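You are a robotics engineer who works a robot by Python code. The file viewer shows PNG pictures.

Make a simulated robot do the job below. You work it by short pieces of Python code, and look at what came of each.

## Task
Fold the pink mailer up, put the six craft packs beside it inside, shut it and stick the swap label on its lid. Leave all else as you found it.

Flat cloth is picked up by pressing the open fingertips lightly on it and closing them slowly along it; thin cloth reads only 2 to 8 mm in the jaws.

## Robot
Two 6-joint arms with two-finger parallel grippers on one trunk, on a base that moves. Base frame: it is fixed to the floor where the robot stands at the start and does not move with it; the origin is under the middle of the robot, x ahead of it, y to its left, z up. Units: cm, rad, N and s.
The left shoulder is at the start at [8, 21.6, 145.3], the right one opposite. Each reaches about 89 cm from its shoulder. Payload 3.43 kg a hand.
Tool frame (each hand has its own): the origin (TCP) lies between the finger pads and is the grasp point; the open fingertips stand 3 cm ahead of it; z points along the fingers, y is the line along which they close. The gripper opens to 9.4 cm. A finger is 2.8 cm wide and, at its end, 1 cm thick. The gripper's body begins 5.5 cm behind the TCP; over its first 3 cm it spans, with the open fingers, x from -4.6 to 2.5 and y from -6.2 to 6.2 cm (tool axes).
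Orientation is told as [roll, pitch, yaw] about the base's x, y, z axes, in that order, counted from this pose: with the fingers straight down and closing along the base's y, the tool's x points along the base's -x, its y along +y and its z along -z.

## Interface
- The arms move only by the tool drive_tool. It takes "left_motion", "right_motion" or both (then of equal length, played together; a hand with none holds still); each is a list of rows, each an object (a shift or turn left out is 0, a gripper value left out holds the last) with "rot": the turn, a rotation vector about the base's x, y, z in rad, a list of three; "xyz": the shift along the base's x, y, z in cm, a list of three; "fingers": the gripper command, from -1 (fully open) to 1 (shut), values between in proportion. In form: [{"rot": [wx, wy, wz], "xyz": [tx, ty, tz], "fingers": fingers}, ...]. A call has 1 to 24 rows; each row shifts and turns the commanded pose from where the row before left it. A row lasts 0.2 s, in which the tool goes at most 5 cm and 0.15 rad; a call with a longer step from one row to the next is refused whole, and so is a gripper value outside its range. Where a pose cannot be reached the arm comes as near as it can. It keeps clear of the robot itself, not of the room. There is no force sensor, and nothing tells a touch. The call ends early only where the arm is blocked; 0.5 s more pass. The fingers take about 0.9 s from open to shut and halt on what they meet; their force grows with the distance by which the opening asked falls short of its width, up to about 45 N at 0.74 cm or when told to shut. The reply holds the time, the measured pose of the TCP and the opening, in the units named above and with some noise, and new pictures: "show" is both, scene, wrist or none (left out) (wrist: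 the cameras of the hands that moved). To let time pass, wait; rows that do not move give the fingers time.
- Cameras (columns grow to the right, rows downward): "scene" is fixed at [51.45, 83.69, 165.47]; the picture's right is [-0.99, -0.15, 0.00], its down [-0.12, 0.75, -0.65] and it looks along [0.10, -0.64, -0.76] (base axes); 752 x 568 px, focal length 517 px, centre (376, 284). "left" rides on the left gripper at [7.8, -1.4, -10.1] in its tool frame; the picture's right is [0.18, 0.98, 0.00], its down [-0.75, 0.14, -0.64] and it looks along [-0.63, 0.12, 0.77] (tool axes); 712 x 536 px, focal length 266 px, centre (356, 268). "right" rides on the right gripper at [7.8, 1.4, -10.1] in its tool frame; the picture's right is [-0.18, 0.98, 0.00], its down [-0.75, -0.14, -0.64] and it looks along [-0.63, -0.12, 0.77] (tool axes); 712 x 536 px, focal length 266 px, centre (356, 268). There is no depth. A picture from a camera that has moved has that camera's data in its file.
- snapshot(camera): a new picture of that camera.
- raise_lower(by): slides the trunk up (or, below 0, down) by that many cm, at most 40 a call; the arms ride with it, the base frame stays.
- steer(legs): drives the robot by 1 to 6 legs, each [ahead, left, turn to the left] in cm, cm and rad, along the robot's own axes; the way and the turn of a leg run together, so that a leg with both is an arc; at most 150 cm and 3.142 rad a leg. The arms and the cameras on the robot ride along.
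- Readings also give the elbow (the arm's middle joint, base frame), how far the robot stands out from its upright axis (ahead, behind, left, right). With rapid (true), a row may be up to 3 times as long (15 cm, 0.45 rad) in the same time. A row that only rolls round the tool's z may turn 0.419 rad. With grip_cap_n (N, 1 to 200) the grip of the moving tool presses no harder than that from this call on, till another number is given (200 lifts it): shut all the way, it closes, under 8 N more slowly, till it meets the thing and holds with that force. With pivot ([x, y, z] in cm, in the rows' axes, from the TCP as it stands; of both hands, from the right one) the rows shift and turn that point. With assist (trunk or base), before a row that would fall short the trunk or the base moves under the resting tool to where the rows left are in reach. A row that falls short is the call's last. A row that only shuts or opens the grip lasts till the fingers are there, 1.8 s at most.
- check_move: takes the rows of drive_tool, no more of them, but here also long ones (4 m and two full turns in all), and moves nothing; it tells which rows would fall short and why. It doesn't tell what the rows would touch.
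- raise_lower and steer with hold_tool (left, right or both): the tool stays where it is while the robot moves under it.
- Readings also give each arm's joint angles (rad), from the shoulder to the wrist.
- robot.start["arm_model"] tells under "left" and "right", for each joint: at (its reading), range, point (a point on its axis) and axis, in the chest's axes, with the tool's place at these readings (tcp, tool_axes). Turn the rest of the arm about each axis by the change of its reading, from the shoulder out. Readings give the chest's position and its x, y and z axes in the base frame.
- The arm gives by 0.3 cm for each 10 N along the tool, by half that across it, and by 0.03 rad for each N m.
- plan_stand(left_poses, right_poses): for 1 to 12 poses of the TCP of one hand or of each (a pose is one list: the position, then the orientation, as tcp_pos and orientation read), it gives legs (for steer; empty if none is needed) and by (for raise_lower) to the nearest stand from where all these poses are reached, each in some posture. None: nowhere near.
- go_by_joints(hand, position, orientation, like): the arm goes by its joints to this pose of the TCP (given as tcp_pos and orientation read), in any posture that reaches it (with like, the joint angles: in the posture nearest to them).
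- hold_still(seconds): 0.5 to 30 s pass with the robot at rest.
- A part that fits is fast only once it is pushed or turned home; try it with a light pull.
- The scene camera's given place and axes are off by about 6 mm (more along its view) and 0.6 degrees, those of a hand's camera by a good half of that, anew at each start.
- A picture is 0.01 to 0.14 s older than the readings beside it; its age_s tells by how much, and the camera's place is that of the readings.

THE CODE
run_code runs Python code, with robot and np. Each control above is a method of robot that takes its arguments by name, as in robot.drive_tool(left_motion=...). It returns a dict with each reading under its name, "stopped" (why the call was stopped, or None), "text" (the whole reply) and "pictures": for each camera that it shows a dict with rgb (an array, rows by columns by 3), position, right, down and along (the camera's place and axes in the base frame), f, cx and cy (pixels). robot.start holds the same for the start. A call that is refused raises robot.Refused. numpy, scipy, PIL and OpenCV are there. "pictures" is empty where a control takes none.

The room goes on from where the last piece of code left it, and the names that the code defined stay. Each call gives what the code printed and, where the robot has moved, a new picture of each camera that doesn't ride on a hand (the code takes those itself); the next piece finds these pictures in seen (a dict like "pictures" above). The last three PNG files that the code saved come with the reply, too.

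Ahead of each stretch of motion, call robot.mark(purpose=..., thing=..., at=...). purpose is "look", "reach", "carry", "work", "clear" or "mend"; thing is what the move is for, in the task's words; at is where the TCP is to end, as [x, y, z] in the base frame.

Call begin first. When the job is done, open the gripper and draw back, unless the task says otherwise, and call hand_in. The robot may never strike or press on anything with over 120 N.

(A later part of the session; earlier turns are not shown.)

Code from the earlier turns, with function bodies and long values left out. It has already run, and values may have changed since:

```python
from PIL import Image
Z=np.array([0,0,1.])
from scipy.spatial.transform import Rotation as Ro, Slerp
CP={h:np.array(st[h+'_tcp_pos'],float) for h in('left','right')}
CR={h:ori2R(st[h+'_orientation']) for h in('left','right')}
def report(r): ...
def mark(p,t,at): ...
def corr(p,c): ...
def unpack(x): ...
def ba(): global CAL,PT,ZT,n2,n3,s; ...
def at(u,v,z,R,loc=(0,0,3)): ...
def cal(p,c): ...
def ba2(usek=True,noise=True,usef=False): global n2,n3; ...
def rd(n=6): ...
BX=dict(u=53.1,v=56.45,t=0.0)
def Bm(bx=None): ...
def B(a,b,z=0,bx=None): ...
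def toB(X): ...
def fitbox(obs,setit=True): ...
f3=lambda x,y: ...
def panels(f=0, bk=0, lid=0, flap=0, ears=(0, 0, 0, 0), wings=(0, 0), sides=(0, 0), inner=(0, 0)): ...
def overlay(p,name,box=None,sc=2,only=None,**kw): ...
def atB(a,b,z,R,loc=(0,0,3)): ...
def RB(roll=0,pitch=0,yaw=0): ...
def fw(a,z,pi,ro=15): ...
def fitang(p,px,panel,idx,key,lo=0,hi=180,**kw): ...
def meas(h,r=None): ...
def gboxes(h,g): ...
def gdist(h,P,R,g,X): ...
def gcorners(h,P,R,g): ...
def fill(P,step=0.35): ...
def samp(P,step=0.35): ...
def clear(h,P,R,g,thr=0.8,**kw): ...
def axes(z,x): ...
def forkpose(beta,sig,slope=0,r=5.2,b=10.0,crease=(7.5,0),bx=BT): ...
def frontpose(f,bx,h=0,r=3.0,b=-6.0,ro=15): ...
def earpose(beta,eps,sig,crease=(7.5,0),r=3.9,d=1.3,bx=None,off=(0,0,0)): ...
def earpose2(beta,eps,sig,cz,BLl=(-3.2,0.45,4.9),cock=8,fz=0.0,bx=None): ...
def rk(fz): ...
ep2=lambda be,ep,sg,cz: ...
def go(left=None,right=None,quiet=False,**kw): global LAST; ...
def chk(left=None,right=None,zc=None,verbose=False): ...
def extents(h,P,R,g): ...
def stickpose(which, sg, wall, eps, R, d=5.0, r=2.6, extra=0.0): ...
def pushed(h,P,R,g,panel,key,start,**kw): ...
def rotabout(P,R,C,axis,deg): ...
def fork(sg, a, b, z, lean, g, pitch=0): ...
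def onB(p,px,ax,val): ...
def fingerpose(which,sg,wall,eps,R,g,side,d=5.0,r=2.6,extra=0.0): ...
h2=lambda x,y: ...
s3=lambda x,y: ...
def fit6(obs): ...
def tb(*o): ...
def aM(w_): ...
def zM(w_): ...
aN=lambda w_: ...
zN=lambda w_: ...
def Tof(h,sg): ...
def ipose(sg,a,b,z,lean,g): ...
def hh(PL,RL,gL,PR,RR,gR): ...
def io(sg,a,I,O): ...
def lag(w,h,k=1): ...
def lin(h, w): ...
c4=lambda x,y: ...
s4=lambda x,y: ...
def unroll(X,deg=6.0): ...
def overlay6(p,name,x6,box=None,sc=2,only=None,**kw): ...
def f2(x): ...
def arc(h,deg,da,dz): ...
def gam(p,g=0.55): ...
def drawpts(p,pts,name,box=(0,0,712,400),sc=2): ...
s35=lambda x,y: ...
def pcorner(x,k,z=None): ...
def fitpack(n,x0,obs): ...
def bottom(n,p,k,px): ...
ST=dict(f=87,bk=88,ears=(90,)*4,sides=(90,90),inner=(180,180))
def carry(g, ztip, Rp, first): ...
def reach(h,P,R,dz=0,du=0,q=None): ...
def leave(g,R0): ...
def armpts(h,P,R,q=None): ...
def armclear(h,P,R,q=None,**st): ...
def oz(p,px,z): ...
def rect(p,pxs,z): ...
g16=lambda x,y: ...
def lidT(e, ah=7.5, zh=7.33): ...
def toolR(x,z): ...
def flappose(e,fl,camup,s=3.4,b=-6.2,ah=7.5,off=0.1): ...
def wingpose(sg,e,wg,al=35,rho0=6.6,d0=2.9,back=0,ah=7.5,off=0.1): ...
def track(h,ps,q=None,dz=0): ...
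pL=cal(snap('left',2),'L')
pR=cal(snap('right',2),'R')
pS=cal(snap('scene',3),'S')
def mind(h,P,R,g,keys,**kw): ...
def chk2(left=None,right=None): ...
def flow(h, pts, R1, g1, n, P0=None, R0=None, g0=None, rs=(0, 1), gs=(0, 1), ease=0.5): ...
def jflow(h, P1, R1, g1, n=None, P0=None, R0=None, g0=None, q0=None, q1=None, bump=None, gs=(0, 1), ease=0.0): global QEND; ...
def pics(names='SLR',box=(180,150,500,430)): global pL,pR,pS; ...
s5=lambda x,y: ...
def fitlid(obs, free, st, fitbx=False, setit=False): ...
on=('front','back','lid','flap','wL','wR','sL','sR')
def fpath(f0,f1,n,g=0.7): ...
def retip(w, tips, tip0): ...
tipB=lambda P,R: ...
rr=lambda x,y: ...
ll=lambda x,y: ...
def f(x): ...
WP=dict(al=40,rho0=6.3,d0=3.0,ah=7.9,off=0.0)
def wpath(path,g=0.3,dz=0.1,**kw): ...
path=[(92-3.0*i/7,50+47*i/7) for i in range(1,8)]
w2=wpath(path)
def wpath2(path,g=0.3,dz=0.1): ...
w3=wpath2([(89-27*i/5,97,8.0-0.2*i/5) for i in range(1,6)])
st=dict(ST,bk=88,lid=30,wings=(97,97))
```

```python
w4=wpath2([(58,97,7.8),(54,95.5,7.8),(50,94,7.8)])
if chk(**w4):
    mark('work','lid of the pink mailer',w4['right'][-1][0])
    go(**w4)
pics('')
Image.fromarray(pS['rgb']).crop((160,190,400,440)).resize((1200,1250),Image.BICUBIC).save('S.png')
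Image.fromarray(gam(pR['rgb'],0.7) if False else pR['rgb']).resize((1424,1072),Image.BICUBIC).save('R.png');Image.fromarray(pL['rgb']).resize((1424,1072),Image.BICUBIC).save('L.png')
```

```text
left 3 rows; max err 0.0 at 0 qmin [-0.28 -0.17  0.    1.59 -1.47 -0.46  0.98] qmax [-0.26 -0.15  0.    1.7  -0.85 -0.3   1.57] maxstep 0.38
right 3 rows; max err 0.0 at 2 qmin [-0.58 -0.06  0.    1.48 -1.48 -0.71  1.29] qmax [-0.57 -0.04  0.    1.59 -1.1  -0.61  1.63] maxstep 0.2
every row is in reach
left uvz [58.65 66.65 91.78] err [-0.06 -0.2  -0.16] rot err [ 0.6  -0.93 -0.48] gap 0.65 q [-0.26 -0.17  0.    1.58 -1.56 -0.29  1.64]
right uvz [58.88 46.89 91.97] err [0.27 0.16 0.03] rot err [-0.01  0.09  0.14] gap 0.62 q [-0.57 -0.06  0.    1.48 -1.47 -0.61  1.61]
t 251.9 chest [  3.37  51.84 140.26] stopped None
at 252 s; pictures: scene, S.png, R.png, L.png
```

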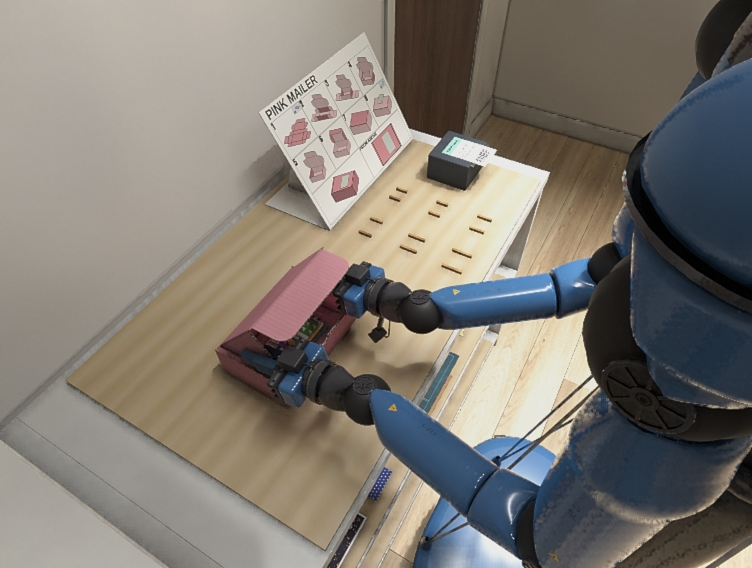

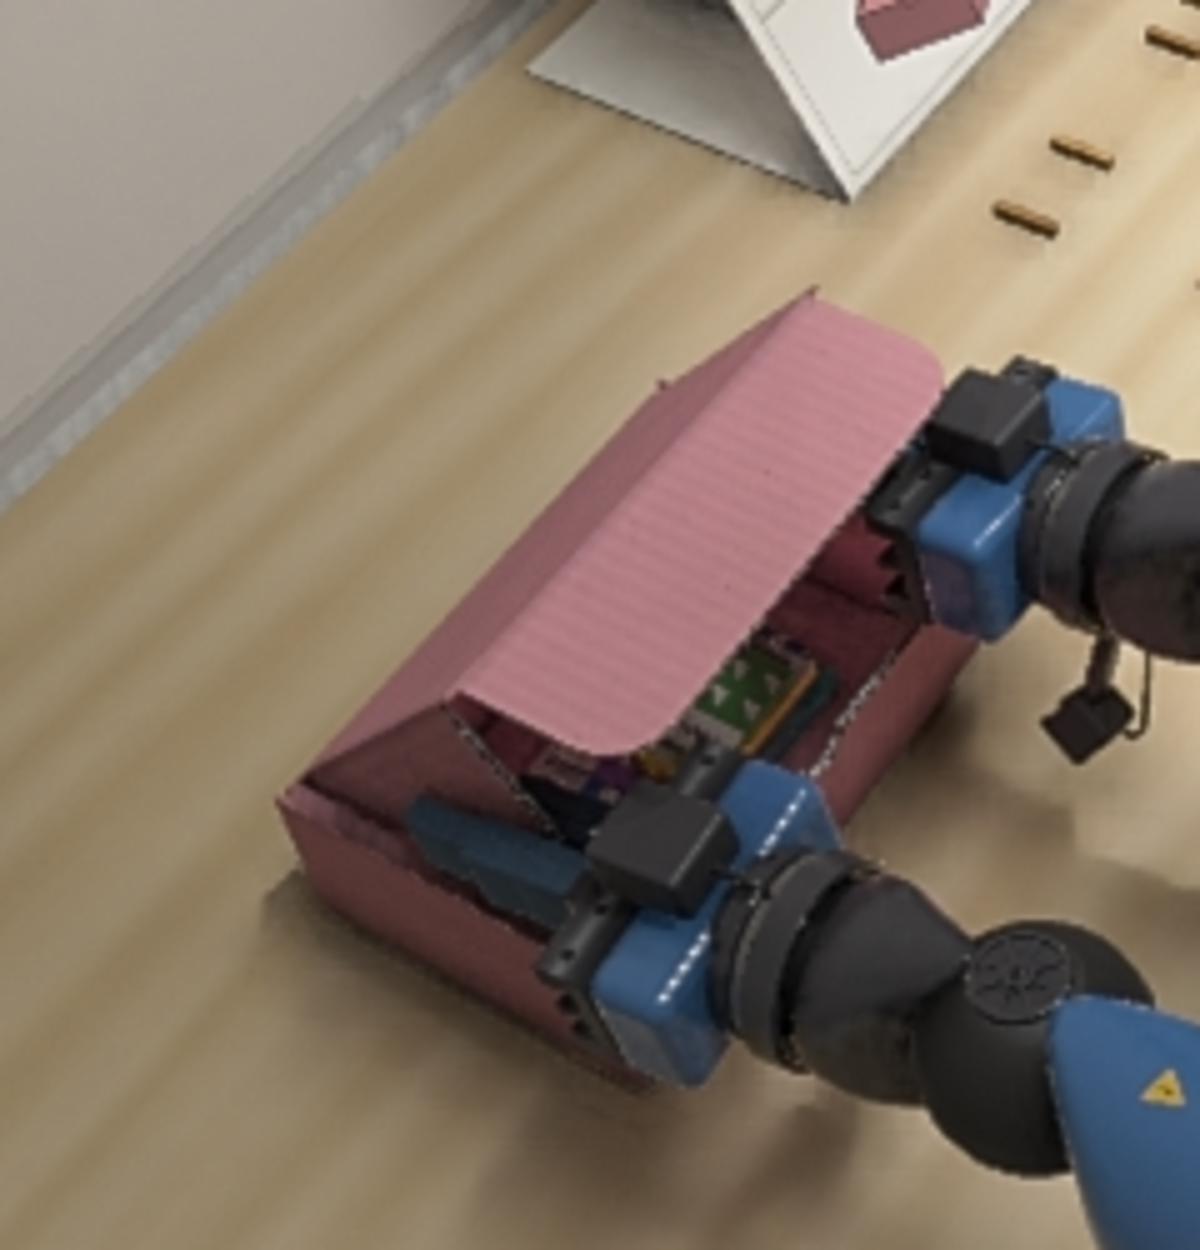

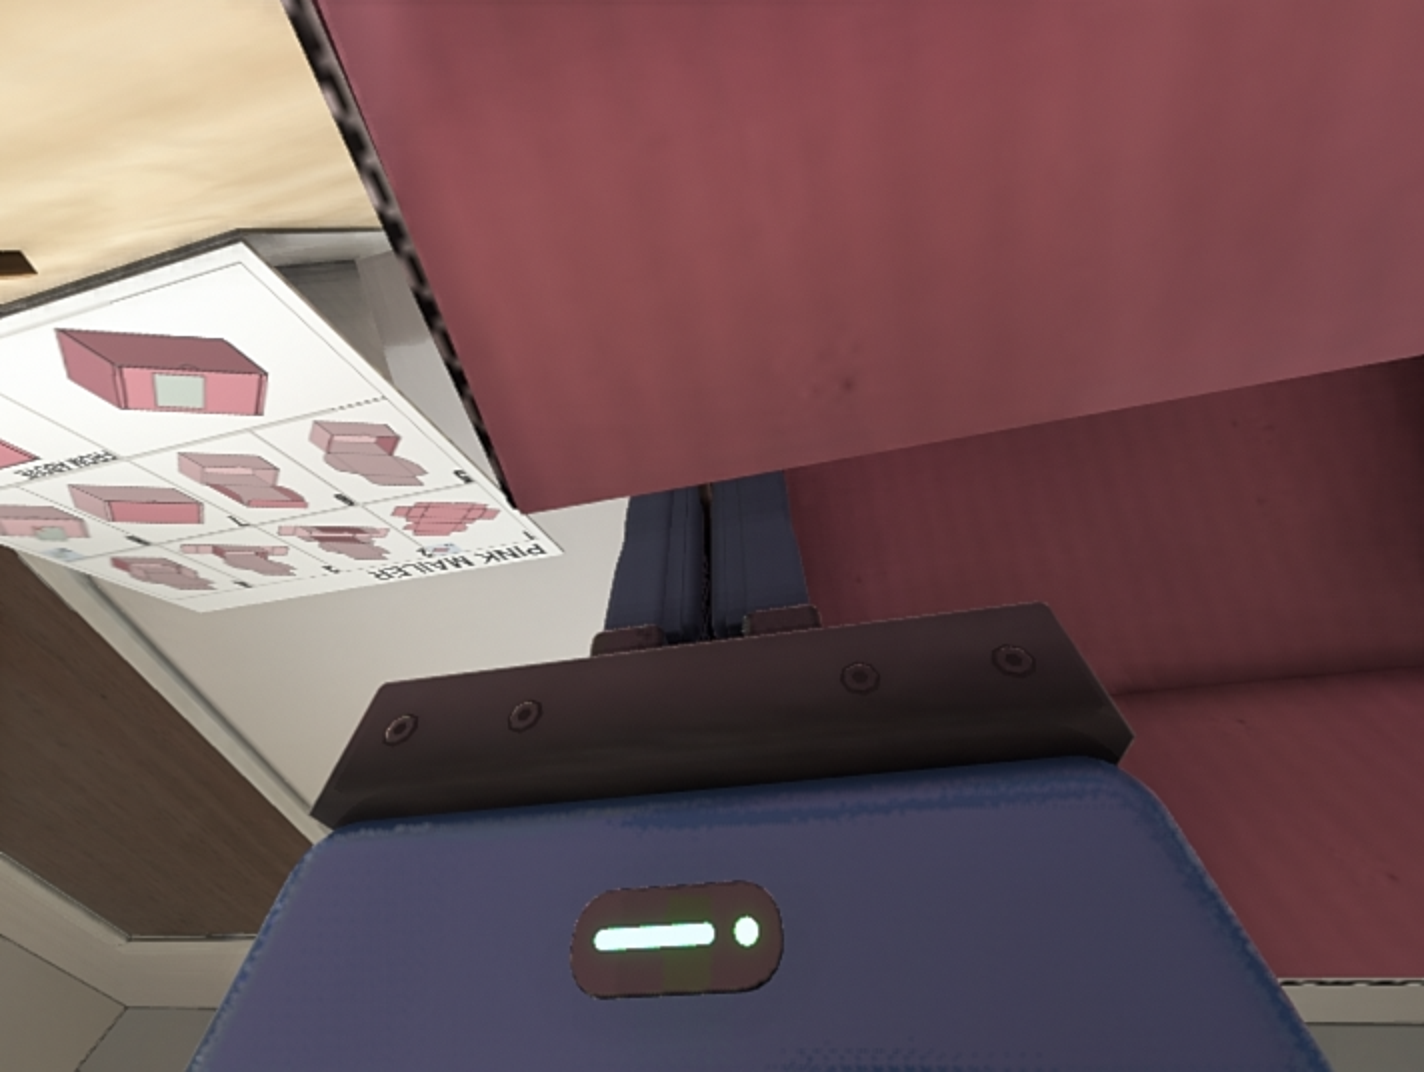

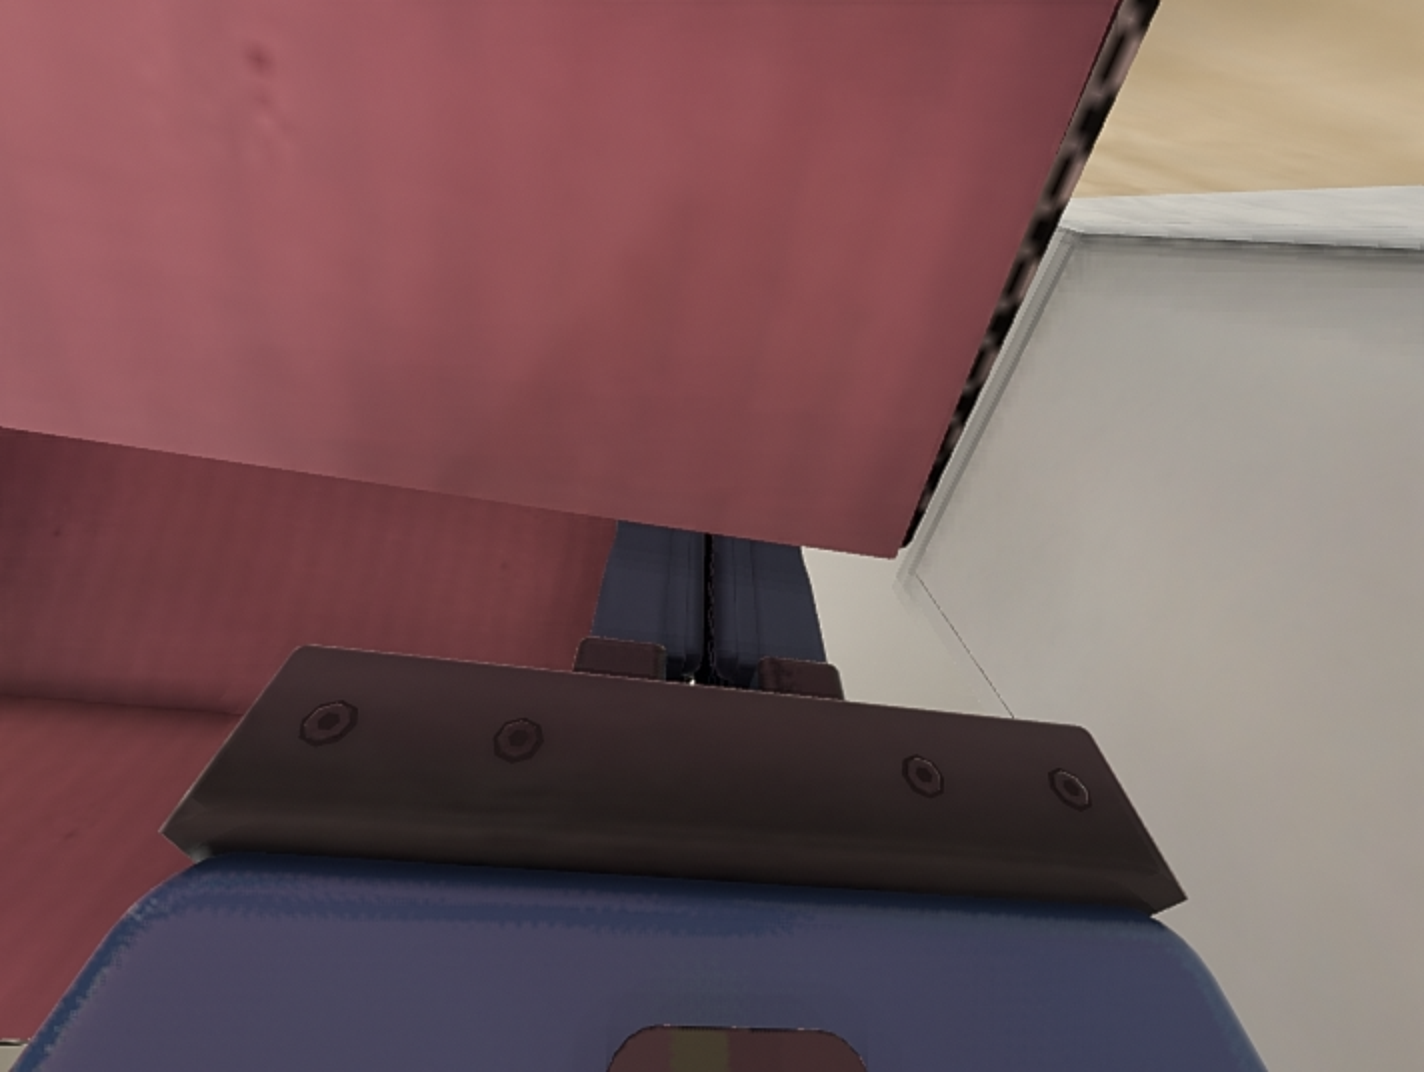

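```python
s6=lambda x,y:(160+x/5,190+y/5)
ST.update(f=86.7,bk=90,lid=40,flap=52,wings=(92,92))
obs=[(pS,'sL',2,s6(283,800)),(pS,'flap',5,s6(457,695)),(pS,'flap',0,s6(815,297)),(pS,'sR',2,s6(662,386)),(pR,'front',1,h2(518,512)),(pL,'front',5,h2(902,550))]
st=fitlid(obs,['lid'],ST,fitbx=True)
bxs=dict(BX);BX.update(u=60.55,v=56.75,t=-0.3)
overlay(pS,'S.png',(160,190,400,440),5,only=on,**ST)
overlay(pR,'R.png',None,2,only=('front','flap','lid'),**ST);overlay(pL,'L.png',None,2,only=('front','flap','lid'),**ST)
```

```text
{'lid': np.float64(40.71), 'u': np.float64(60.87), 'v': np.float64(56.78), 't': np.float64(-0.69)} res [-0.9 -2.1 -2.7  1.9  0.9 -0.6 -0.2 -0.7  6.9  1.1 -3.8  3.2]
at 252 s; pictures: S.png, R.png, L.png
```

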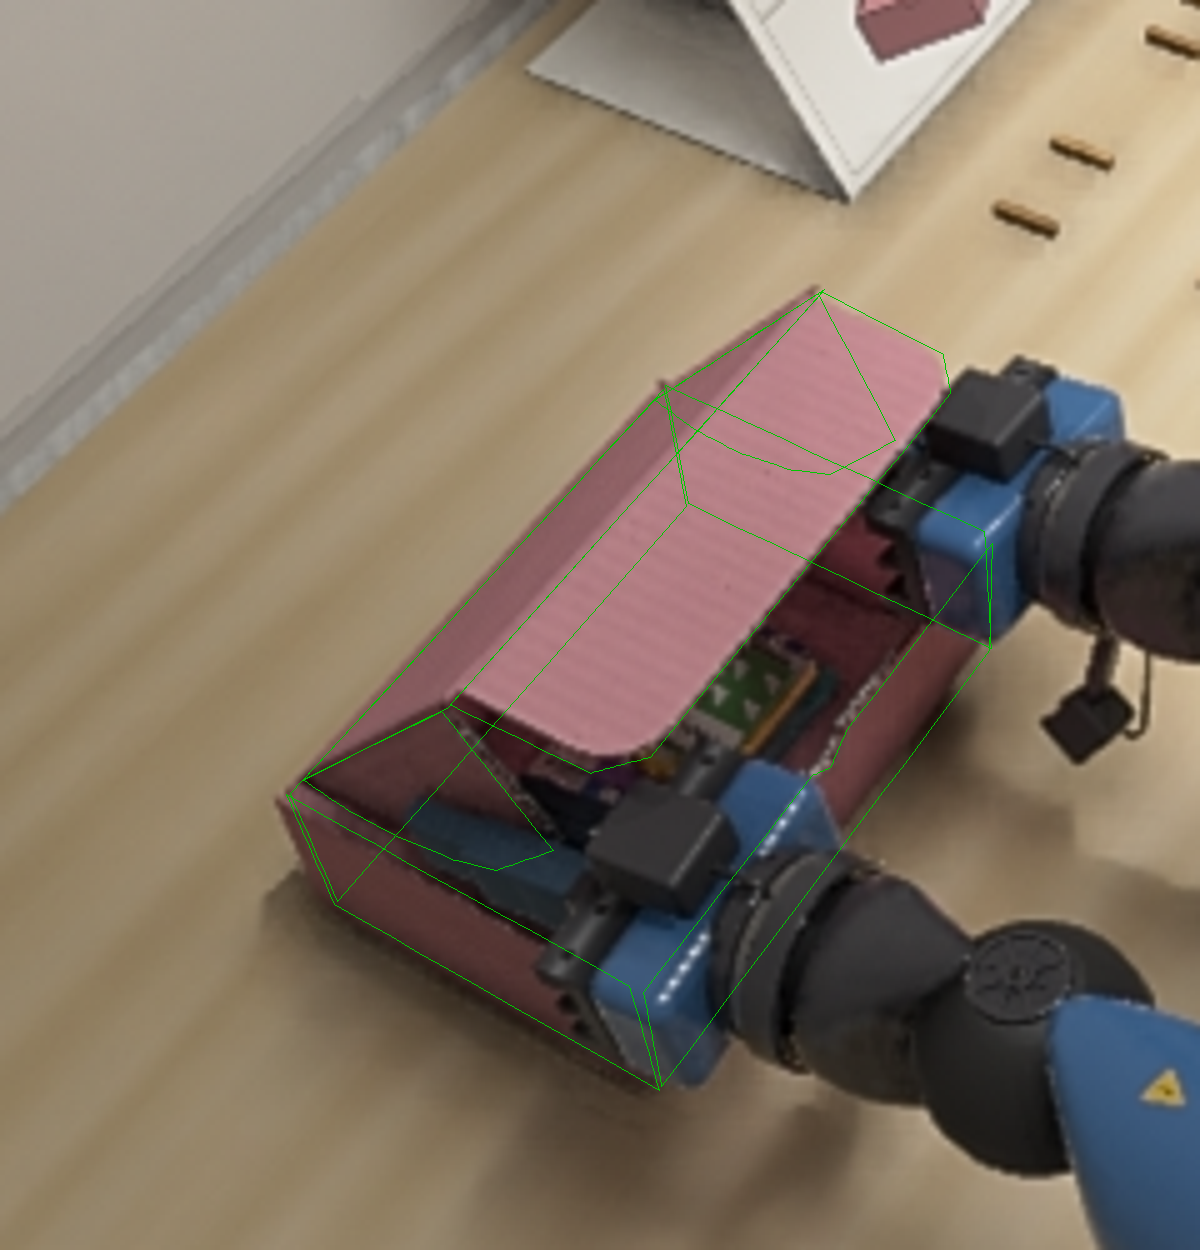

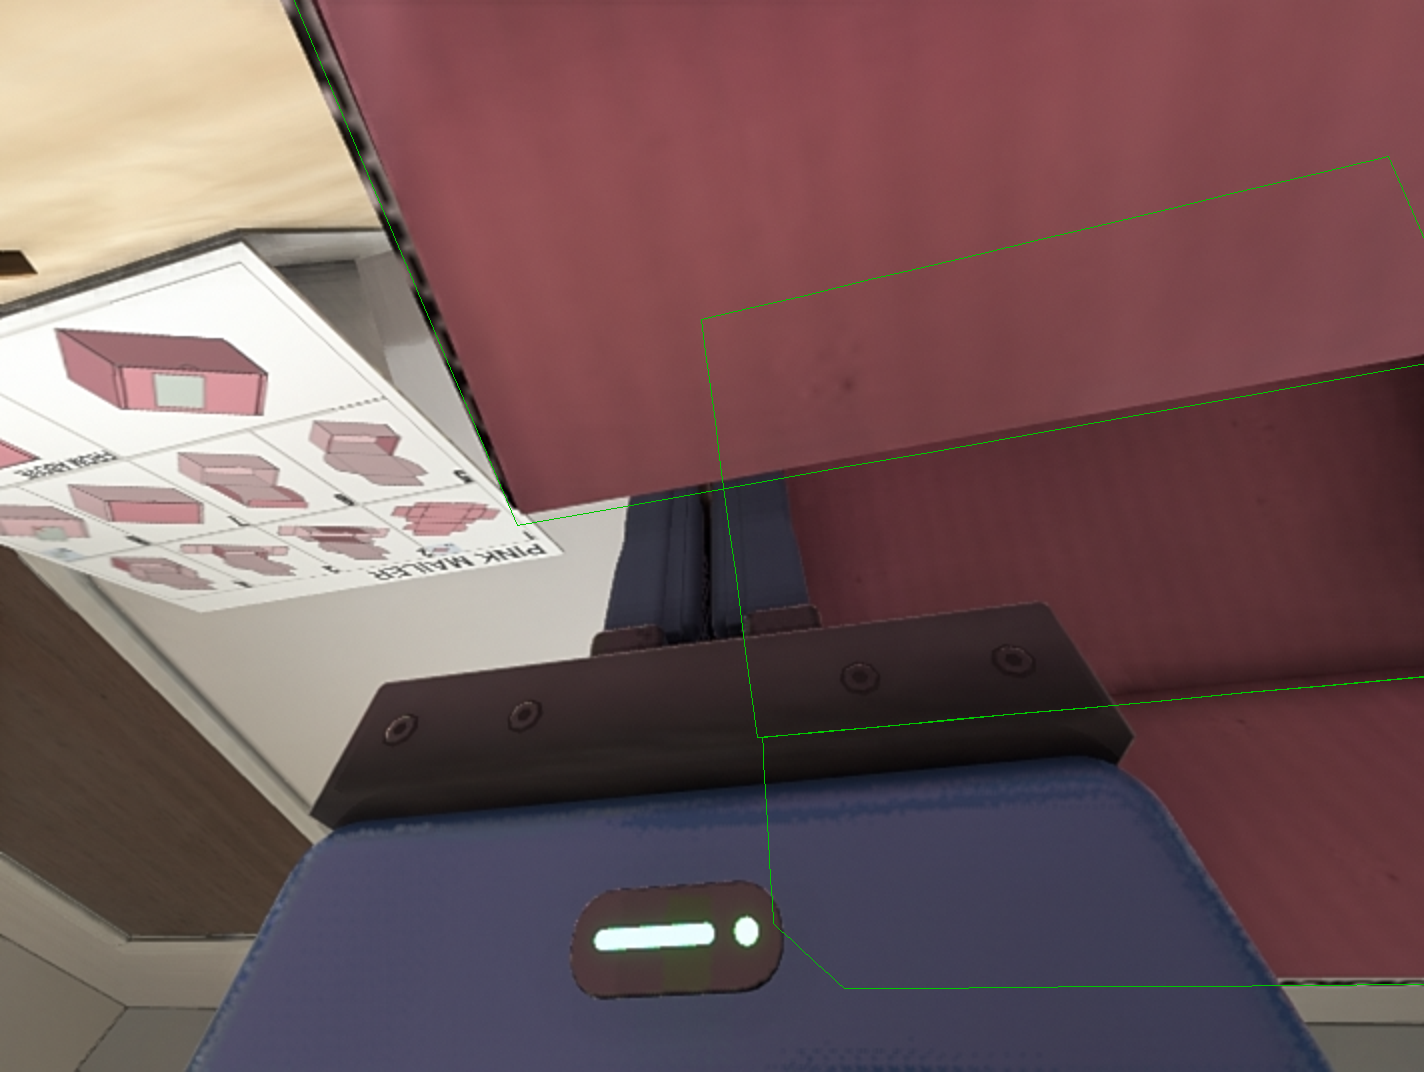

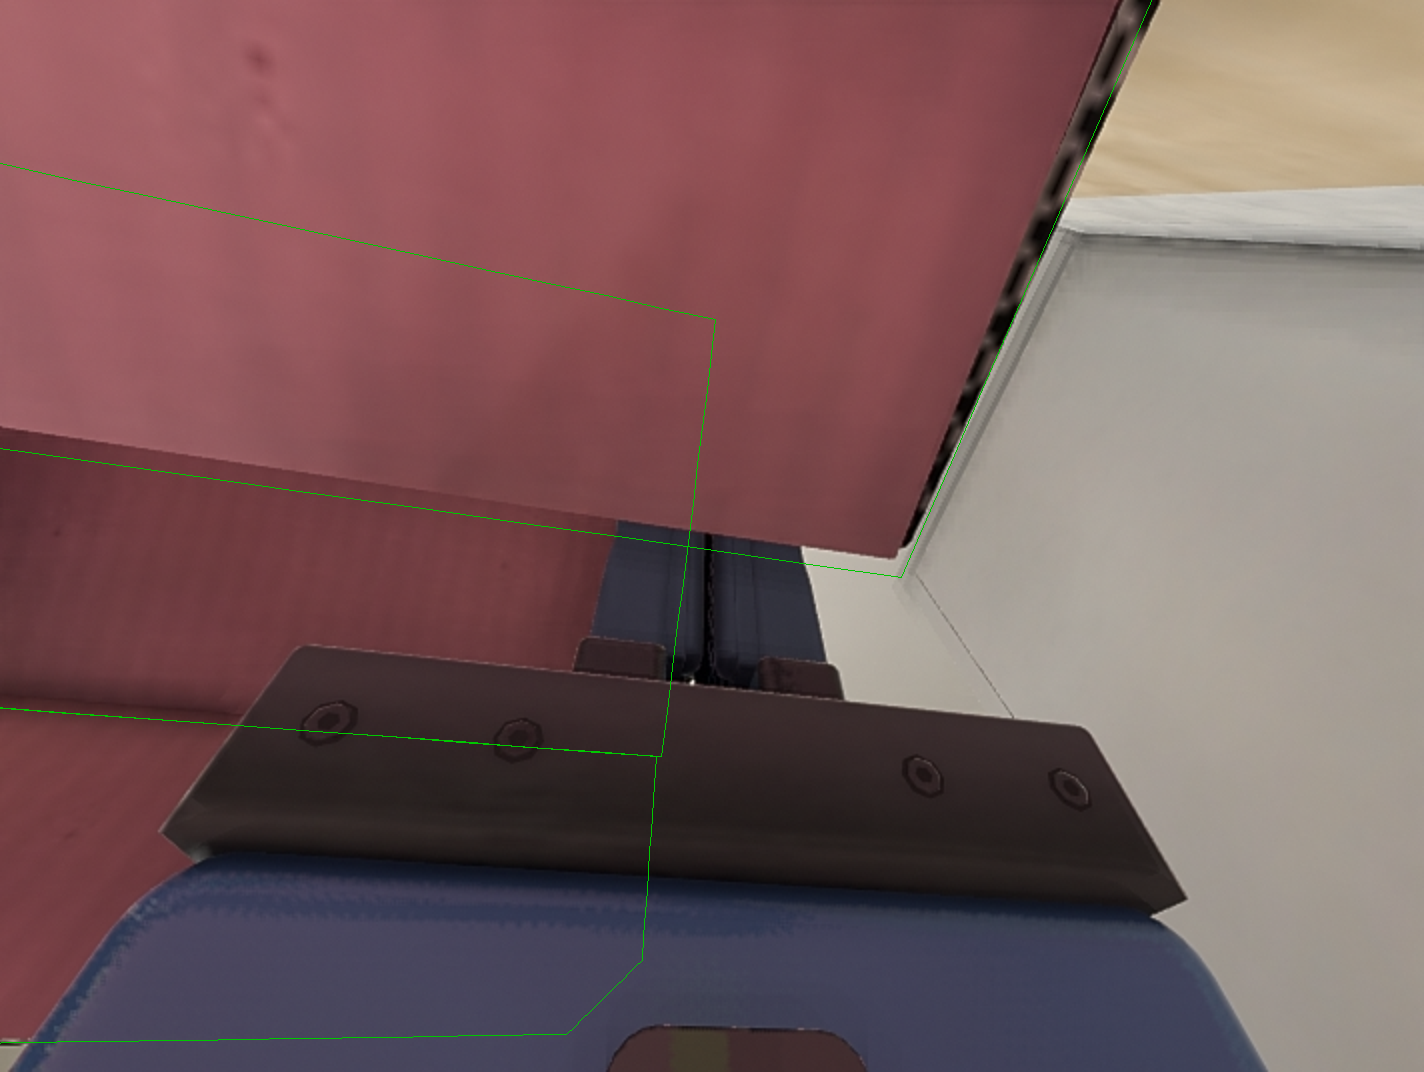

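```python
BX.update(u=60.68,v=56.78,t=-0.45);AH=7.42
ST.update(f=86.7,bk=90.6,lid=39.4,flap=52,wings=(90,90))
def stt(e,fl): return dict(ST,lid=180-ST['bk']-e,flap=fl)
def presspose(e,R,rho=7.0,b=0.5,gap=0.0,h='left',g=0.3):
    # closed fingertips with their lowest corner on the lid's outer face at rho, b
    o,r_,d=lidT(e,AH);Rb=Bm()[1];n=Rb@d
    cs=[np.array([x,y,3.0]) for x in(-1.25,1.25) for y in(-(g/2+0.75),(g/2+0.75))]
    c=max(cs,key=lambda c:n@(R@c));X=o+rho*r_-(0.15+gap)*d+np.array([0,b,0])
    return B(*X)-R@c,R
def pushpose(e,fl,p=45,b=0.0,gap=0.0,xo=0.0,s_up=None):
    # tip face against the flap's edge; once the flap is steeper than the face, its upper corner on the flap at s_up
    o,r_,d=lidT(e,AH);f=np.radians(fl);sd=r_*np.cos(f)+d*np.sin(f);n=d*np.cos(f)-r_*np.sin(f);R=RB(0,-p,0);Hh=o+14.5*r_+np.array([0,b,0])
    if fl-e<p and s_up is None: X=Hh+6.4*sd-0.15*n;c=np.array([xo,0,3.0+gap])
    else: X=Hh+(s_up or 5.15)*sd-(0.15+gap)*n;c=np.array([-1.25,0,3.0])
    return B(*X)-R@c,R
for roll in (-20,-35):
  for yaw in (0,-30):
    RLp=RB(roll,0,yaw);print('roll',roll,'yaw',yaw)
    track('left',[('e%d'%e,presspose(e,RLp,gap=gp)) for e,gp in ((50,3),(50,0),(25,0),(0,0))],q=[0.1,0.5,0,1.2,0.5,-1.8,0])
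    for e,fl in ((50,52),(47,75),(45,100),(35,103),(24,103)):
        PL,_=presspose(e,RLp);PR,RR=pushpose(e,fl)
        print('    ',e,fl,'hh',hh(PL,RLp,0.3,PR,RR,0.3),[c for c in clear('left',PL,RLp,0.3,2.0,**stt(e,fl))],[c for c in clear('right',PR,RR,0.3,1.5,**stt(e,fl))])
track('right',[('%d %d'%(e,fl),pushpose(e,fl,gap=gp)) for e,fl,gp in ((50,52,3),(50,52,0),(47,75,0),(45,100,0),(35,103,0),(24,103,0))],q=[-0.6,0,0,1.8,-0.5,-1.2,0.7])
```

```text
roll -20 yaw 0
   l e50 [-0.16  0.65  0.    1.17  0.35 -1.76  0.23] 0.0 elbow [ 36.  69. 114.] wrist [ 67.  64. 118.]
   l e50 [-0.16  0.57  0.    1.26  0.35 -1.76  0.24] 0.0 elbow [ 34.  70. 112.] wrist [ 65.  64. 116.]
   l e25 [-0.17  0.5   0.    1.3   0.35 -1.73  0.23] 0.0 elbow [ 32.  70. 110.] wrist [ 63.  64. 114.]
   l e0 [-0.18  0.4   0.    1.37  0.35 -1.7   0.23] 0.0 elbow [ 29.  70. 108.] wrist [ 60.  64. 111.]
     50 52 hh 5.0 ['lid-f+1 0.0', 'lid-f-1 0.3'] ['flap-f+1 0.1', 'flap-f-1 0.1']
     47 75 hh 4.9 ['lid-f+1 0.0', 'lid-f-1 0.3'] ['flap-f+1 0.2', 'flap-f-1 0.2']
     45 100 hh 4.3 ['lid-f+1 0.0', 'lid-f-1 0.3'] ['flap-f+1 0.2', 'flap-f-1 0.2']
     35 103 hh 4.9 ['lid-f+1 0.0', 'lid-f-1 0.4'] ['flap-f+1 0.1', 'flap-f-1 0.1']
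     24 103 hh 5.8 ['lid-f+1 0.1', 'lid-f-1 0.4'] ['front-f+1 0.1', 'front-f-1 0.1', 'flap-f+1 0.1', 'flap-f-1 0.1']
roll -20 yaw -30
   l e50 [-0.14  0.66  0.    1.16  0.35 -1.75 -0.32] 0.0 elbow [ 36.  70. 114.] wrist [ 68.  65. 118.]
   l e50 [-0.14  0.57  0.    1.24  0.35 -1.75 -0.31] 0.0 elbow [ 34.  70. 112.] wrist [ 65.  65. 116.]
   l e25 [-0.18  0.49  0.    1.33  0.35 -1.74 -0.28] 0.0 elbow [ 31.  70. 110.] wrist [ 63.  64. 114.]
   l e0 [-0.18  0.46  0.    1.28  0.35 -1.67 -0.3 ] 0.0 elbow [ 30.  70. 109.] wrist [ 62.  64. 111.]
     50 52 hh 6.2 ['lid-f+1 0.2', 'lid-f-1 0.0'] ['flap-f+1 0.1', 'flap-f-1 0.1']
     47 75 hh 6.2 ['lid-f+1 0.2', 'lid-f-1 0.0'] ['flap-f+1 0.2', 'flap-f-1 0.2']
     45 100 hh 5.4 ['lid-f+1 0.2', 'lid-f-1 0.0'] ['flap-f+1 0.2', 'flap-f-1 0.2']
     35 103 hh 5.9 ['lid-f+1 0.1', 'lid-f-1 0.1'] ['flap-f+1 0.1', 'flap-f-1 0.1']
     24 103 hh 5.3 ['lid-f+1 0.1', 'lid-f-1 0.2'] ['front-f+1 0.1', 'front-f-1 0.1', 'flap-f+1 0.1', 'flap-f-1 0.1']
roll -35 yaw 0
   l e50 [-0.06  0.62  0.    1.14  0.62 -1.7   0.16] 0.0 elbow [ 36.  72. 113.] wrist [ 67.  70. 116.]
   l e50 [-0.06  0.54  0.    1.22  0.62 -1.7   0.16] 0.0 elbow [ 33.  72. 111.] wrist [ 65.  70. 114.]
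   l e25 [-0.06  0.48  0.    1.26  0.61 -1.67  0.14] 0.0 elbow [ 31.  72. 110.] wrist [ 63.  70. 111.]
   l e0 [-0.07  0.37  0.    1.33  0.61 -1.64  0.12] 0.0 elbow [ 28.  72. 108.] wrist [ 60.  70. 108.]
     50 52 hh 5.2 ['lid-f+1 0.0', 'lid-f-1 0.4'] ['flap-f+1 0.1', 'flap-f-1 0.1']
     47 75 hh 5.2 ['lid-f+1 0.0', 'lid-f-1 0.5'] ['flap-f+1 0.2', 'flap-f-1 0.2']
     45 100 hh 4.4 ['lid-f+1 0.0', 'lid-f-1 0.5'] ['flap-f+1 0.2', 'flap-f-1 0.2']
     35 103 hh 5.3 ['lid-f+1 0.0', 'lid-f-1 0.6'] ['flap-f+1 0.1', 'flap-f-1 0.1']
     24 103 hh 6.2 ['lid-f+1 0.0', 'lid-f-1 0.6'] ['front-f+1 0.1', 'front-f-1 0.1', 'flap-f+1 0.1', 'flap-f-1 0.1']
roll -35 yaw -30
   l e50 [-0.04  0.63  0.    1.11  0.62 -1.69 -0.39] 0.0 elbow [ 36.  72. 113.] wrist [ 68.  71. 115.]
   l e50 [-0.04  0.55  0.    1.19  0.62 -1.69 -0.39] 0.0 elbow [ 33.  72. 111.] wrist [ 65.  71. 113.]
   l e25 [-0.07  0.46  0.    1.29  0.61 -1.68 -0.36] 0.0 elbow [ 31.  72. 109.] wrist [ 63.  70. 112.]
   l e0 [-0.07  0.43  0.    1.24  0.61 -1.62 -0.41] 0.0 elbow [ 30.  72. 109.] wrist [ 62.  70. 109.]
     50 52 hh 7.6 ['lid-f+1 0.1', 'lid-f-1 0.0', 'lid-cam 1.9', 'flap-cam 2.0'] ['flap-f+1 0.1', 'flap-f-1 0.1']
     47 75 hh 7.4 ['lid-f+1 0.1', 'lid-f-1 0.0'] ['flap-f+1 0.2', 'flap-f-1 0.2']
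     45 100 hh 6.0 ['lid-f+1 0.0', 'lid-f-1 0.0'] ['flap-f+1 0.2', 'flap-f-1 0.2']
     35 103 hh 5.4 ['lid-f+1 0.0', 'lid-f-1 0.2'] ['flap-f+1 0.1', 'flap-f-1 0.1']
     24 103 hh 6.3 ['lid-f+1 0.1', 'lid-f-1 0.3'] ['front-f+1 0.1', 'front-f-1 0.1', 'flap-f+1 0.1', 'flap-f-1 0.1']
   r 50 52 [-0.88  0.06  0.    2.07 -0.58 -1.57  0.71] 0.0 elbow [ 15.  35. 104.] wrist [ 34.  57. 118.]
   r 50 52 [-0.83  0.08  0.    1.98 -0.55 -1.48  0.72] 0.0 elbow [ 16.  35. 104.] wrist [ 36.  57. 116.]
   r 47 75 [-0.83  0.05  0.    1.91 -0.56 -1.4   0.77] 0.0 elbow [ 15.  34. 104.] wrist [ 36.  57. 113.]
   r 45 100 [-0.8   0.06  0.    1.81 -0.56 -1.31  0.79] 0.0 elbow [ 15.  34. 104.] wrist [ 37.  57. 110.]
   r 35 103 [-0.81  0.04  0.    1.76 -0.57 -1.25  0.85] 0.0 elbow [ 15.  34. 104.] wrist [ 37.  57. 108.]
   r 24 103 [-0.82  0.02  0.    1.69 -0.6  -1.19  0.9 ] 0.0 elbow [ 14.  34. 104.] wrist [ 36.  57. 105.]
at 252 s; pictures: none, as the robot has not moved
```

```python
RLp=RB(-25,0,0)
PLc,_=presspose(50,RLp,gap=0.15);PLa,_=presspose(50,RLp,gap=1.8,b=1.5)
zl=CR['left'][:,2];R0=CR['left'];P1=CP['left']-7.4*zl
wl1=flow('left',[P1],R0,2.6,4,g0=2.6,ease=0.3)
rv=Ro.from_matrix(RLp@R0.T).as_rotvec();print(np.degrees(np.linalg.norm(rv)))
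n=15;ws=[]
for i in range(1,n+1):
    fr=np.clip((i-0.5)/11.5,0,1);ws.append((None,Ro.from_rotvec(rv*fr).as_matrix()@R0,float(np.interp(i,[0,4,9],[2.6,2.6,0.3])),1))
wl2=retip(ws,[(-6.0,14.6,13.8),(-1.5,15.6,18.0),(3.6,10.5,18.6),(5.3,4.5,16.6),tipB(PLa,RLp)],tipB(P1,R0))
wl3=[(PLc,RLp,0.3,2)]
Pr,Rr=meas('right')
for i,(P,R,g,n_) in enumerate(wl1+wl2+wl3): print(i,tipB(P,R).round(1),round(g,1),clear('left',P,R,g,1.8,**ST),hh(P,R,g,Pr,Rr,0.66),extents('left',P,R,g))
chk(left=wl1+wl2+wl3,verbose=True)
```

```text
83.30260800982244
0 [-0.7 10.1 10.6] 2.6 ['flap-bbox 1.2', 'wL-f+1 0.9', 'wL-f-1 1.5', 'sL-f+1 1.7'] 8.2 low 2.6 cam9, vmax 72.0 body6
1 [-2.7 10.  11. ] 2.6 ['wL-f+1 0.9', 'wL-f-1 1.6'] 8.3 low 3.0 cam9, vmax 71.9 body6
2 [-4.8  9.9 11.3] 2.6 ['wL-f+1 0.9', 'wL-f-1 1.7'] 8.1 low 3.4 cam9, vmax 71.8 body6
3 [-6.4  9.8 11.6] 2.6 [] 8.1 low 3.6 cam9, vmax 71.7 body6
4 [-6.5 11.9 12.3] 2.6 [] 10.3 low 5.1 cam9, vmax 74.0 body6
5 [-6.4 13.7 13.1] 2.6 [] 12.6 low 7.7 cam9, vmax 76.3 body6
6 [-5.7 15.  14.2] 2.6 [] 14.3 low 10.6 cam9, vmax 78.3 body6
7 [-4.5 15.8 15.7] 2.6 [] 15.7 low 13.9 cam9, vmax 79.7 body6
8 [-2.9 15.9 17.1] 2.1 [] 17.1 low 15.8 f+10, vmax 80.7 ball
9 [-1.2 15.5 18.2] 1.7 [] 18.2 low 17.0 f+10, vmax 81.2 ball
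10 [ 0.5 14.4 18.8] 1.2 [] 18.7 low 17.7 f+10, vmax 81.2 ball
11 [ 1.9 13.  18.9] 0.8 [] 18.1 low 18.0 f+10, vmax 80.8 ball
12 [ 3.1 11.3 18.7] 0.3 [] 17.4 low 18.1 f+10, vmax 80.0 ball
13 [ 4.1  9.5 18.4] 0.3 [] 16.3 low 17.8 f+10, vmax 79.1 ball
14 [ 4.7  7.7 17.9] 0.3 [] 15.3 low 17.4 f+10, vmax 78.0 ball
15 [ 5.1  5.8 17.2] 0.3 [] 14.2 low 16.9 f+10, vmax 76.9 ball
16 [ 5.4  4.1 16.4] 0.3 [] 13.1 low 16.1 f+10, vmax 75.1 ball
17 [ 5.5  2.4 15.4] 0.3 [] 11.3 low 15.1 f+10, vmax 73.4 ball
18 [ 5.7  0.7 14.3] 0.3 ['lid-f+1 1.8'] 9.5 low 14.0 f+10, vmax 71.8 ball
19 [ 4.4 -0.3 13.3] 0.3 ['lid-f+1 0.2', 'lid-f-1 0.5'] 8.0 low 13.0 f+10, vmax 70.8 ball
left 21 rows; max err 0.0 at 15 qmin [-0.36 -0.4   0.    1.21 -1.47 -1.88 -0.06] qmax [ 0.11  0.6   0.    2.13  0.46 -0.31  1.58] maxstep 0.83
[[-0.28 -0.22  0.    1.64 -1.46 -0.32  1.55  0.  ]
 [-0.31 -0.27  0.    1.7  -1.45 -0.35  1.56  0.  ]
 [-0.34 -0.33  0.    1.75 -1.46 -0.38  1.57  0.  ]
 [-0.36 -0.37  0.    1.79 -1.47 -0.4   1.58  0.  ]
 [-0.25 -0.4   0.    1.88 -1.06 -0.31  1.17  0.  ]
 [-0.11 -0.4   0.    1.99 -0.24 -0.38  0.34  0.  ]
 [ 0.   -0.36  0.    2.07  0.1  -0.62  0.02  0.  ]
 [ 0.07 -0.27  0.    2.12  0.21 -0.89 -0.06  0.  ]
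 [ 0.1  -0.15  0.    2.13  0.25 -1.14 -0.06  0.  ]
 [ 0.11 -0.01  0.    2.09  0.27 -1.36 -0.03  0.  ]
 [ 0.1   0.11  0.    2.02  0.3  -1.52  0.01  0.  ]
 [ 0.08  0.22  0.    1.91  0.32 -1.65  0.05  0.  ]
 [ 0.05  0.33  0.    1.79  0.35 -1.74  0.09  0.  ]
 [ 0.03  0.42  0.    1.65  0.38 -1.81  0.12  0.  ]
 [ 0.01  0.51  0.    1.5   0.42 -1.85  0.14  0.  ]
 [-0.01  0.59  0.    1.32  0.46 -1.88  0.16  0.  ]
 [-0.04  0.6   0.    1.29  0.45 -1.84  0.17  0.  ]
 [-0.08  0.6   0.    1.25  0.45 -1.8   0.19  0.  ]
 [-0.11  0.6   0.    1.21  0.44 -1.75  0.2   0.  ]
 [-0.12  0.58  0.    1.23  0.44 -1.75  0.2   0.  ]
 [-0.13  0.56  0.    1.25  0.44 -1.74  0.21  0.  ]]
every row is in reach
at 252 s; pictures: scene
```

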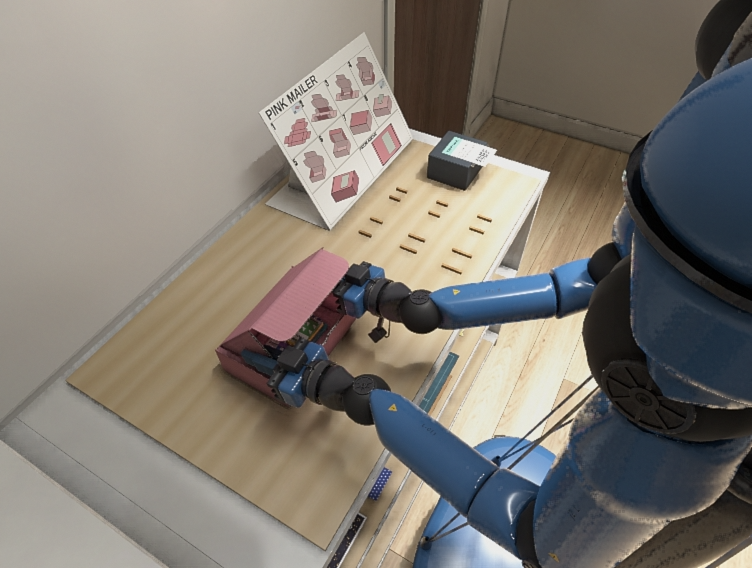

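```python
mark('clear','left wing of the pink mailer lid',wl1[-1][0])
go(left=[(None,None,2.6,1)])
pS0=pS;pics('')
a=Image.fromarray(pS0['rgb']).crop((205,310,305,410)).resize((800,800),Image.BICUBIC);b=Image.fromarray(pS['rgb']).crop((205,310,305,410)).resize((800,800),Image.BICUBIC)
im=Image.new('RGB',(1600,800));im.paste(a,(0,0));im.paste(b,(800,0));im.save('S.png')
Image.fromarray(pL['rgb']).resize((1424,1072),Image.BICUBIC).save('L.png')
```

```text
left uvz [58.56 66.83 91.83] err [-0.15 -0.01 -0.11] rot err [ 0.17 -0.76 -0.1 ] gap 2.66 q [-0.26 -0.18  0.    1.59 -1.54 -0.3   1.63]
right uvz [58.7  46.65 92.07] err [ 0.09 -0.08  0.13] rot err [-0.    0.39 -0.2 ] gap 0.6 q [-0.57 -0.05  0.    1.48 -1.46 -0.62  1.61]
t 252.7 chest [  3.35  51.83 140.26] stopped None
at 253 s; pictures: scene, S.png, L.png
```

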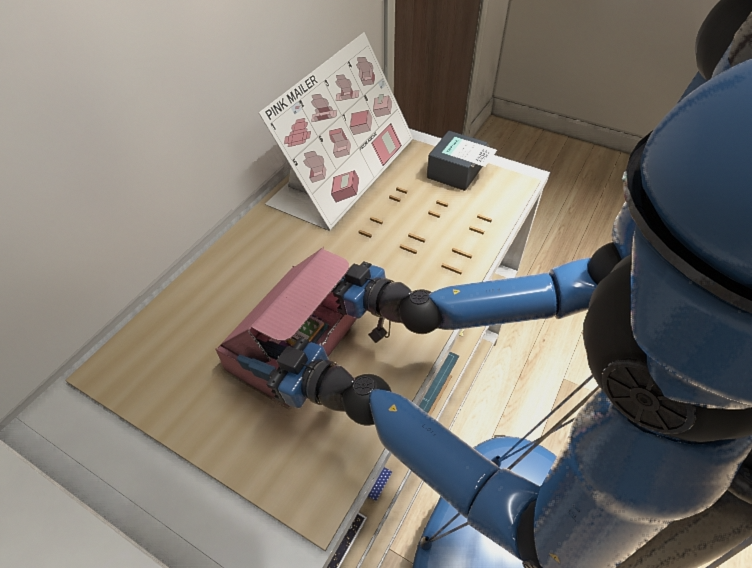

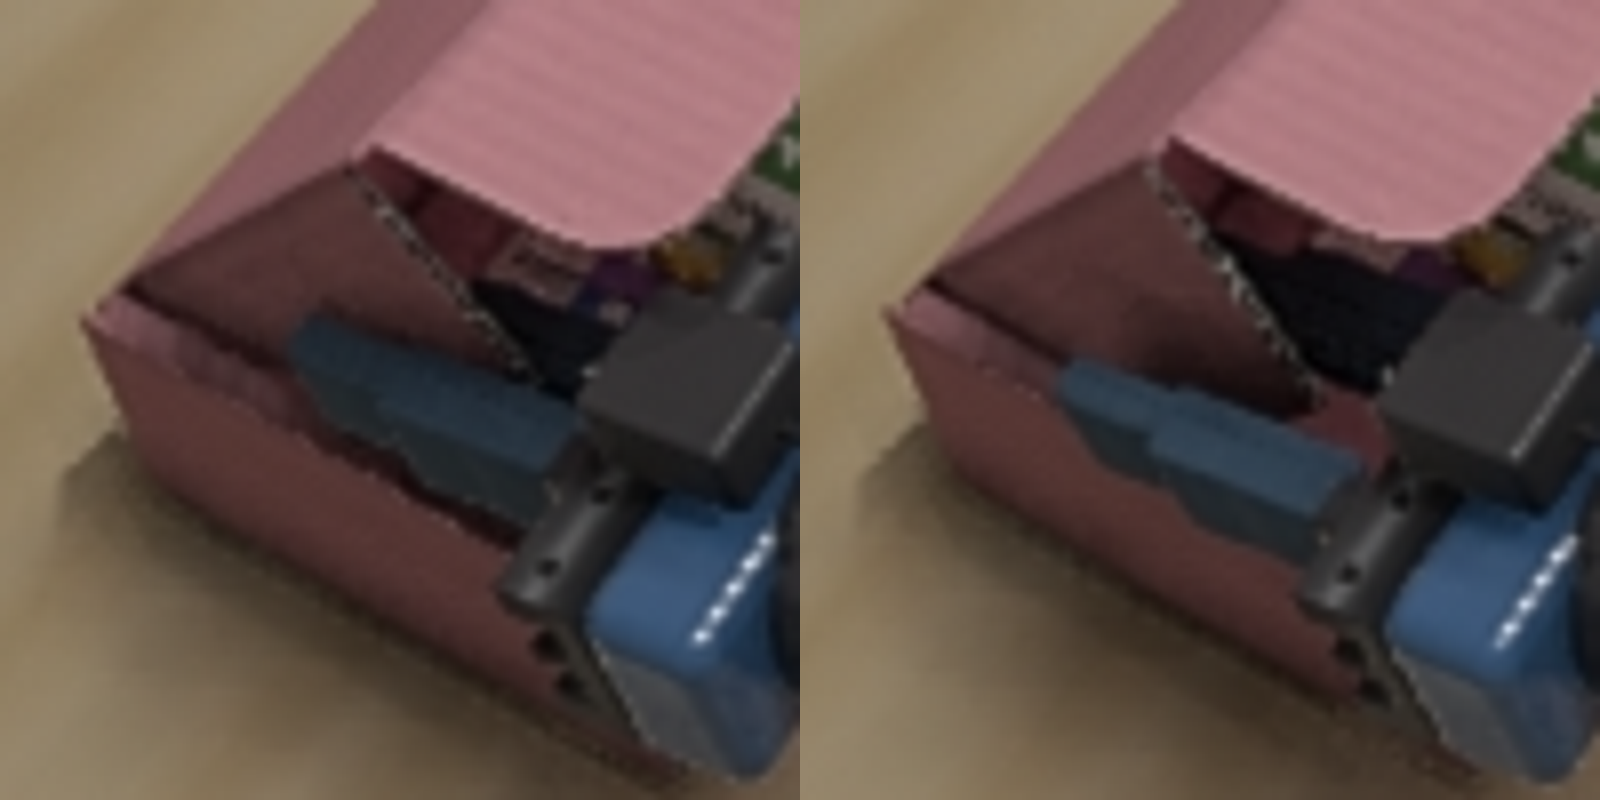

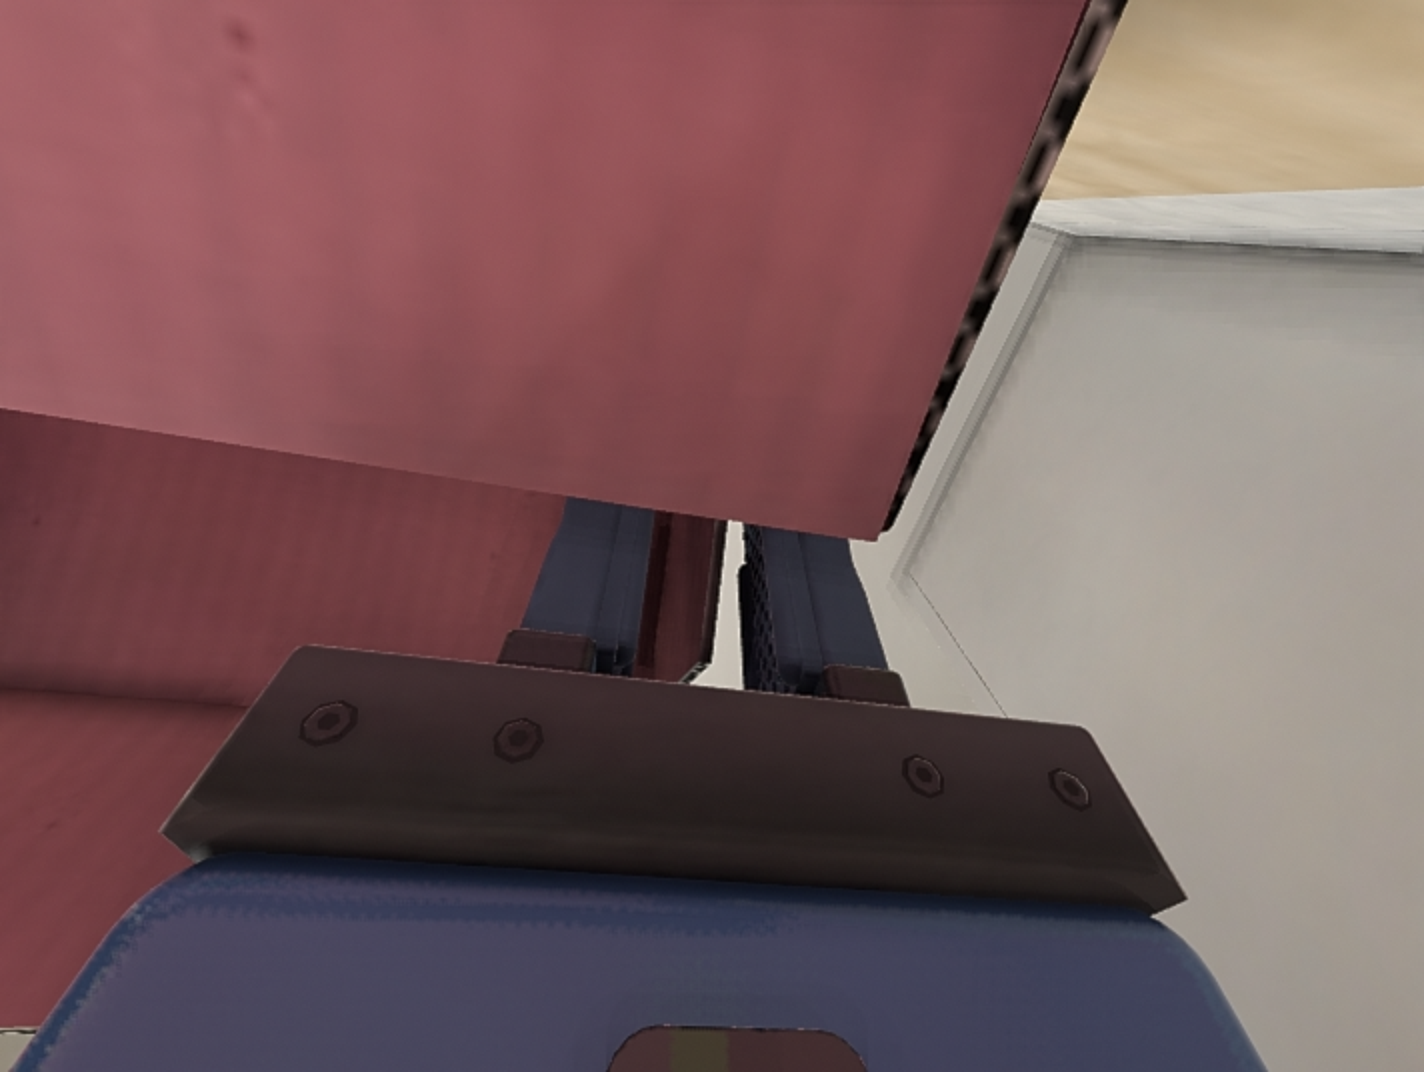

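```python
wl=wl1+[(wl2[0][0],wl2[0][1],2.6,2),(wl2[1][0],wl2[1][1],2.6,2)]+wl2[2:]
if chk(left=wl):
    mark('reach','lid of the pink mailer',PLa)
    go(left=wl)
pics('')
overlay(pS,'S.png',(160,190,400,440),5,only=on,**ST)
overlay(pL,'L.png',None,2,only=('front','flap','lid','sL','sR'),**ST)
```

```text
left 21 rows; max err 0.0 at 17 qmin [-0.36 -0.4   0.    1.21 -1.47 -1.88 -0.06] qmax [ 0.11  0.6   0.    2.13  0.46 -0.3   1.58] maxstep 0.46
every row is in reach
left uvz [66.25 58.56 98.07] err [-0.11 -0.12 -0.06] rot err [ 0.01 -0.69  0.02] gap 0.26 q [-0.11  0.6   0.    1.22  0.44 -1.74  0.19]
right uvz [58.69 46.64 92.04] err [ 0.09 -0.09  0.1 ] rot err [-0.06  0.35 -0.2 ] gap 0.6 q [-0.57 -0.05  0.    1.48 -1.46 -0.62  1.61]
t 257.5 chest [  3.35  51.83 140.26] stopped None
at 258 s; pictures: scene, S.png, L.png
```

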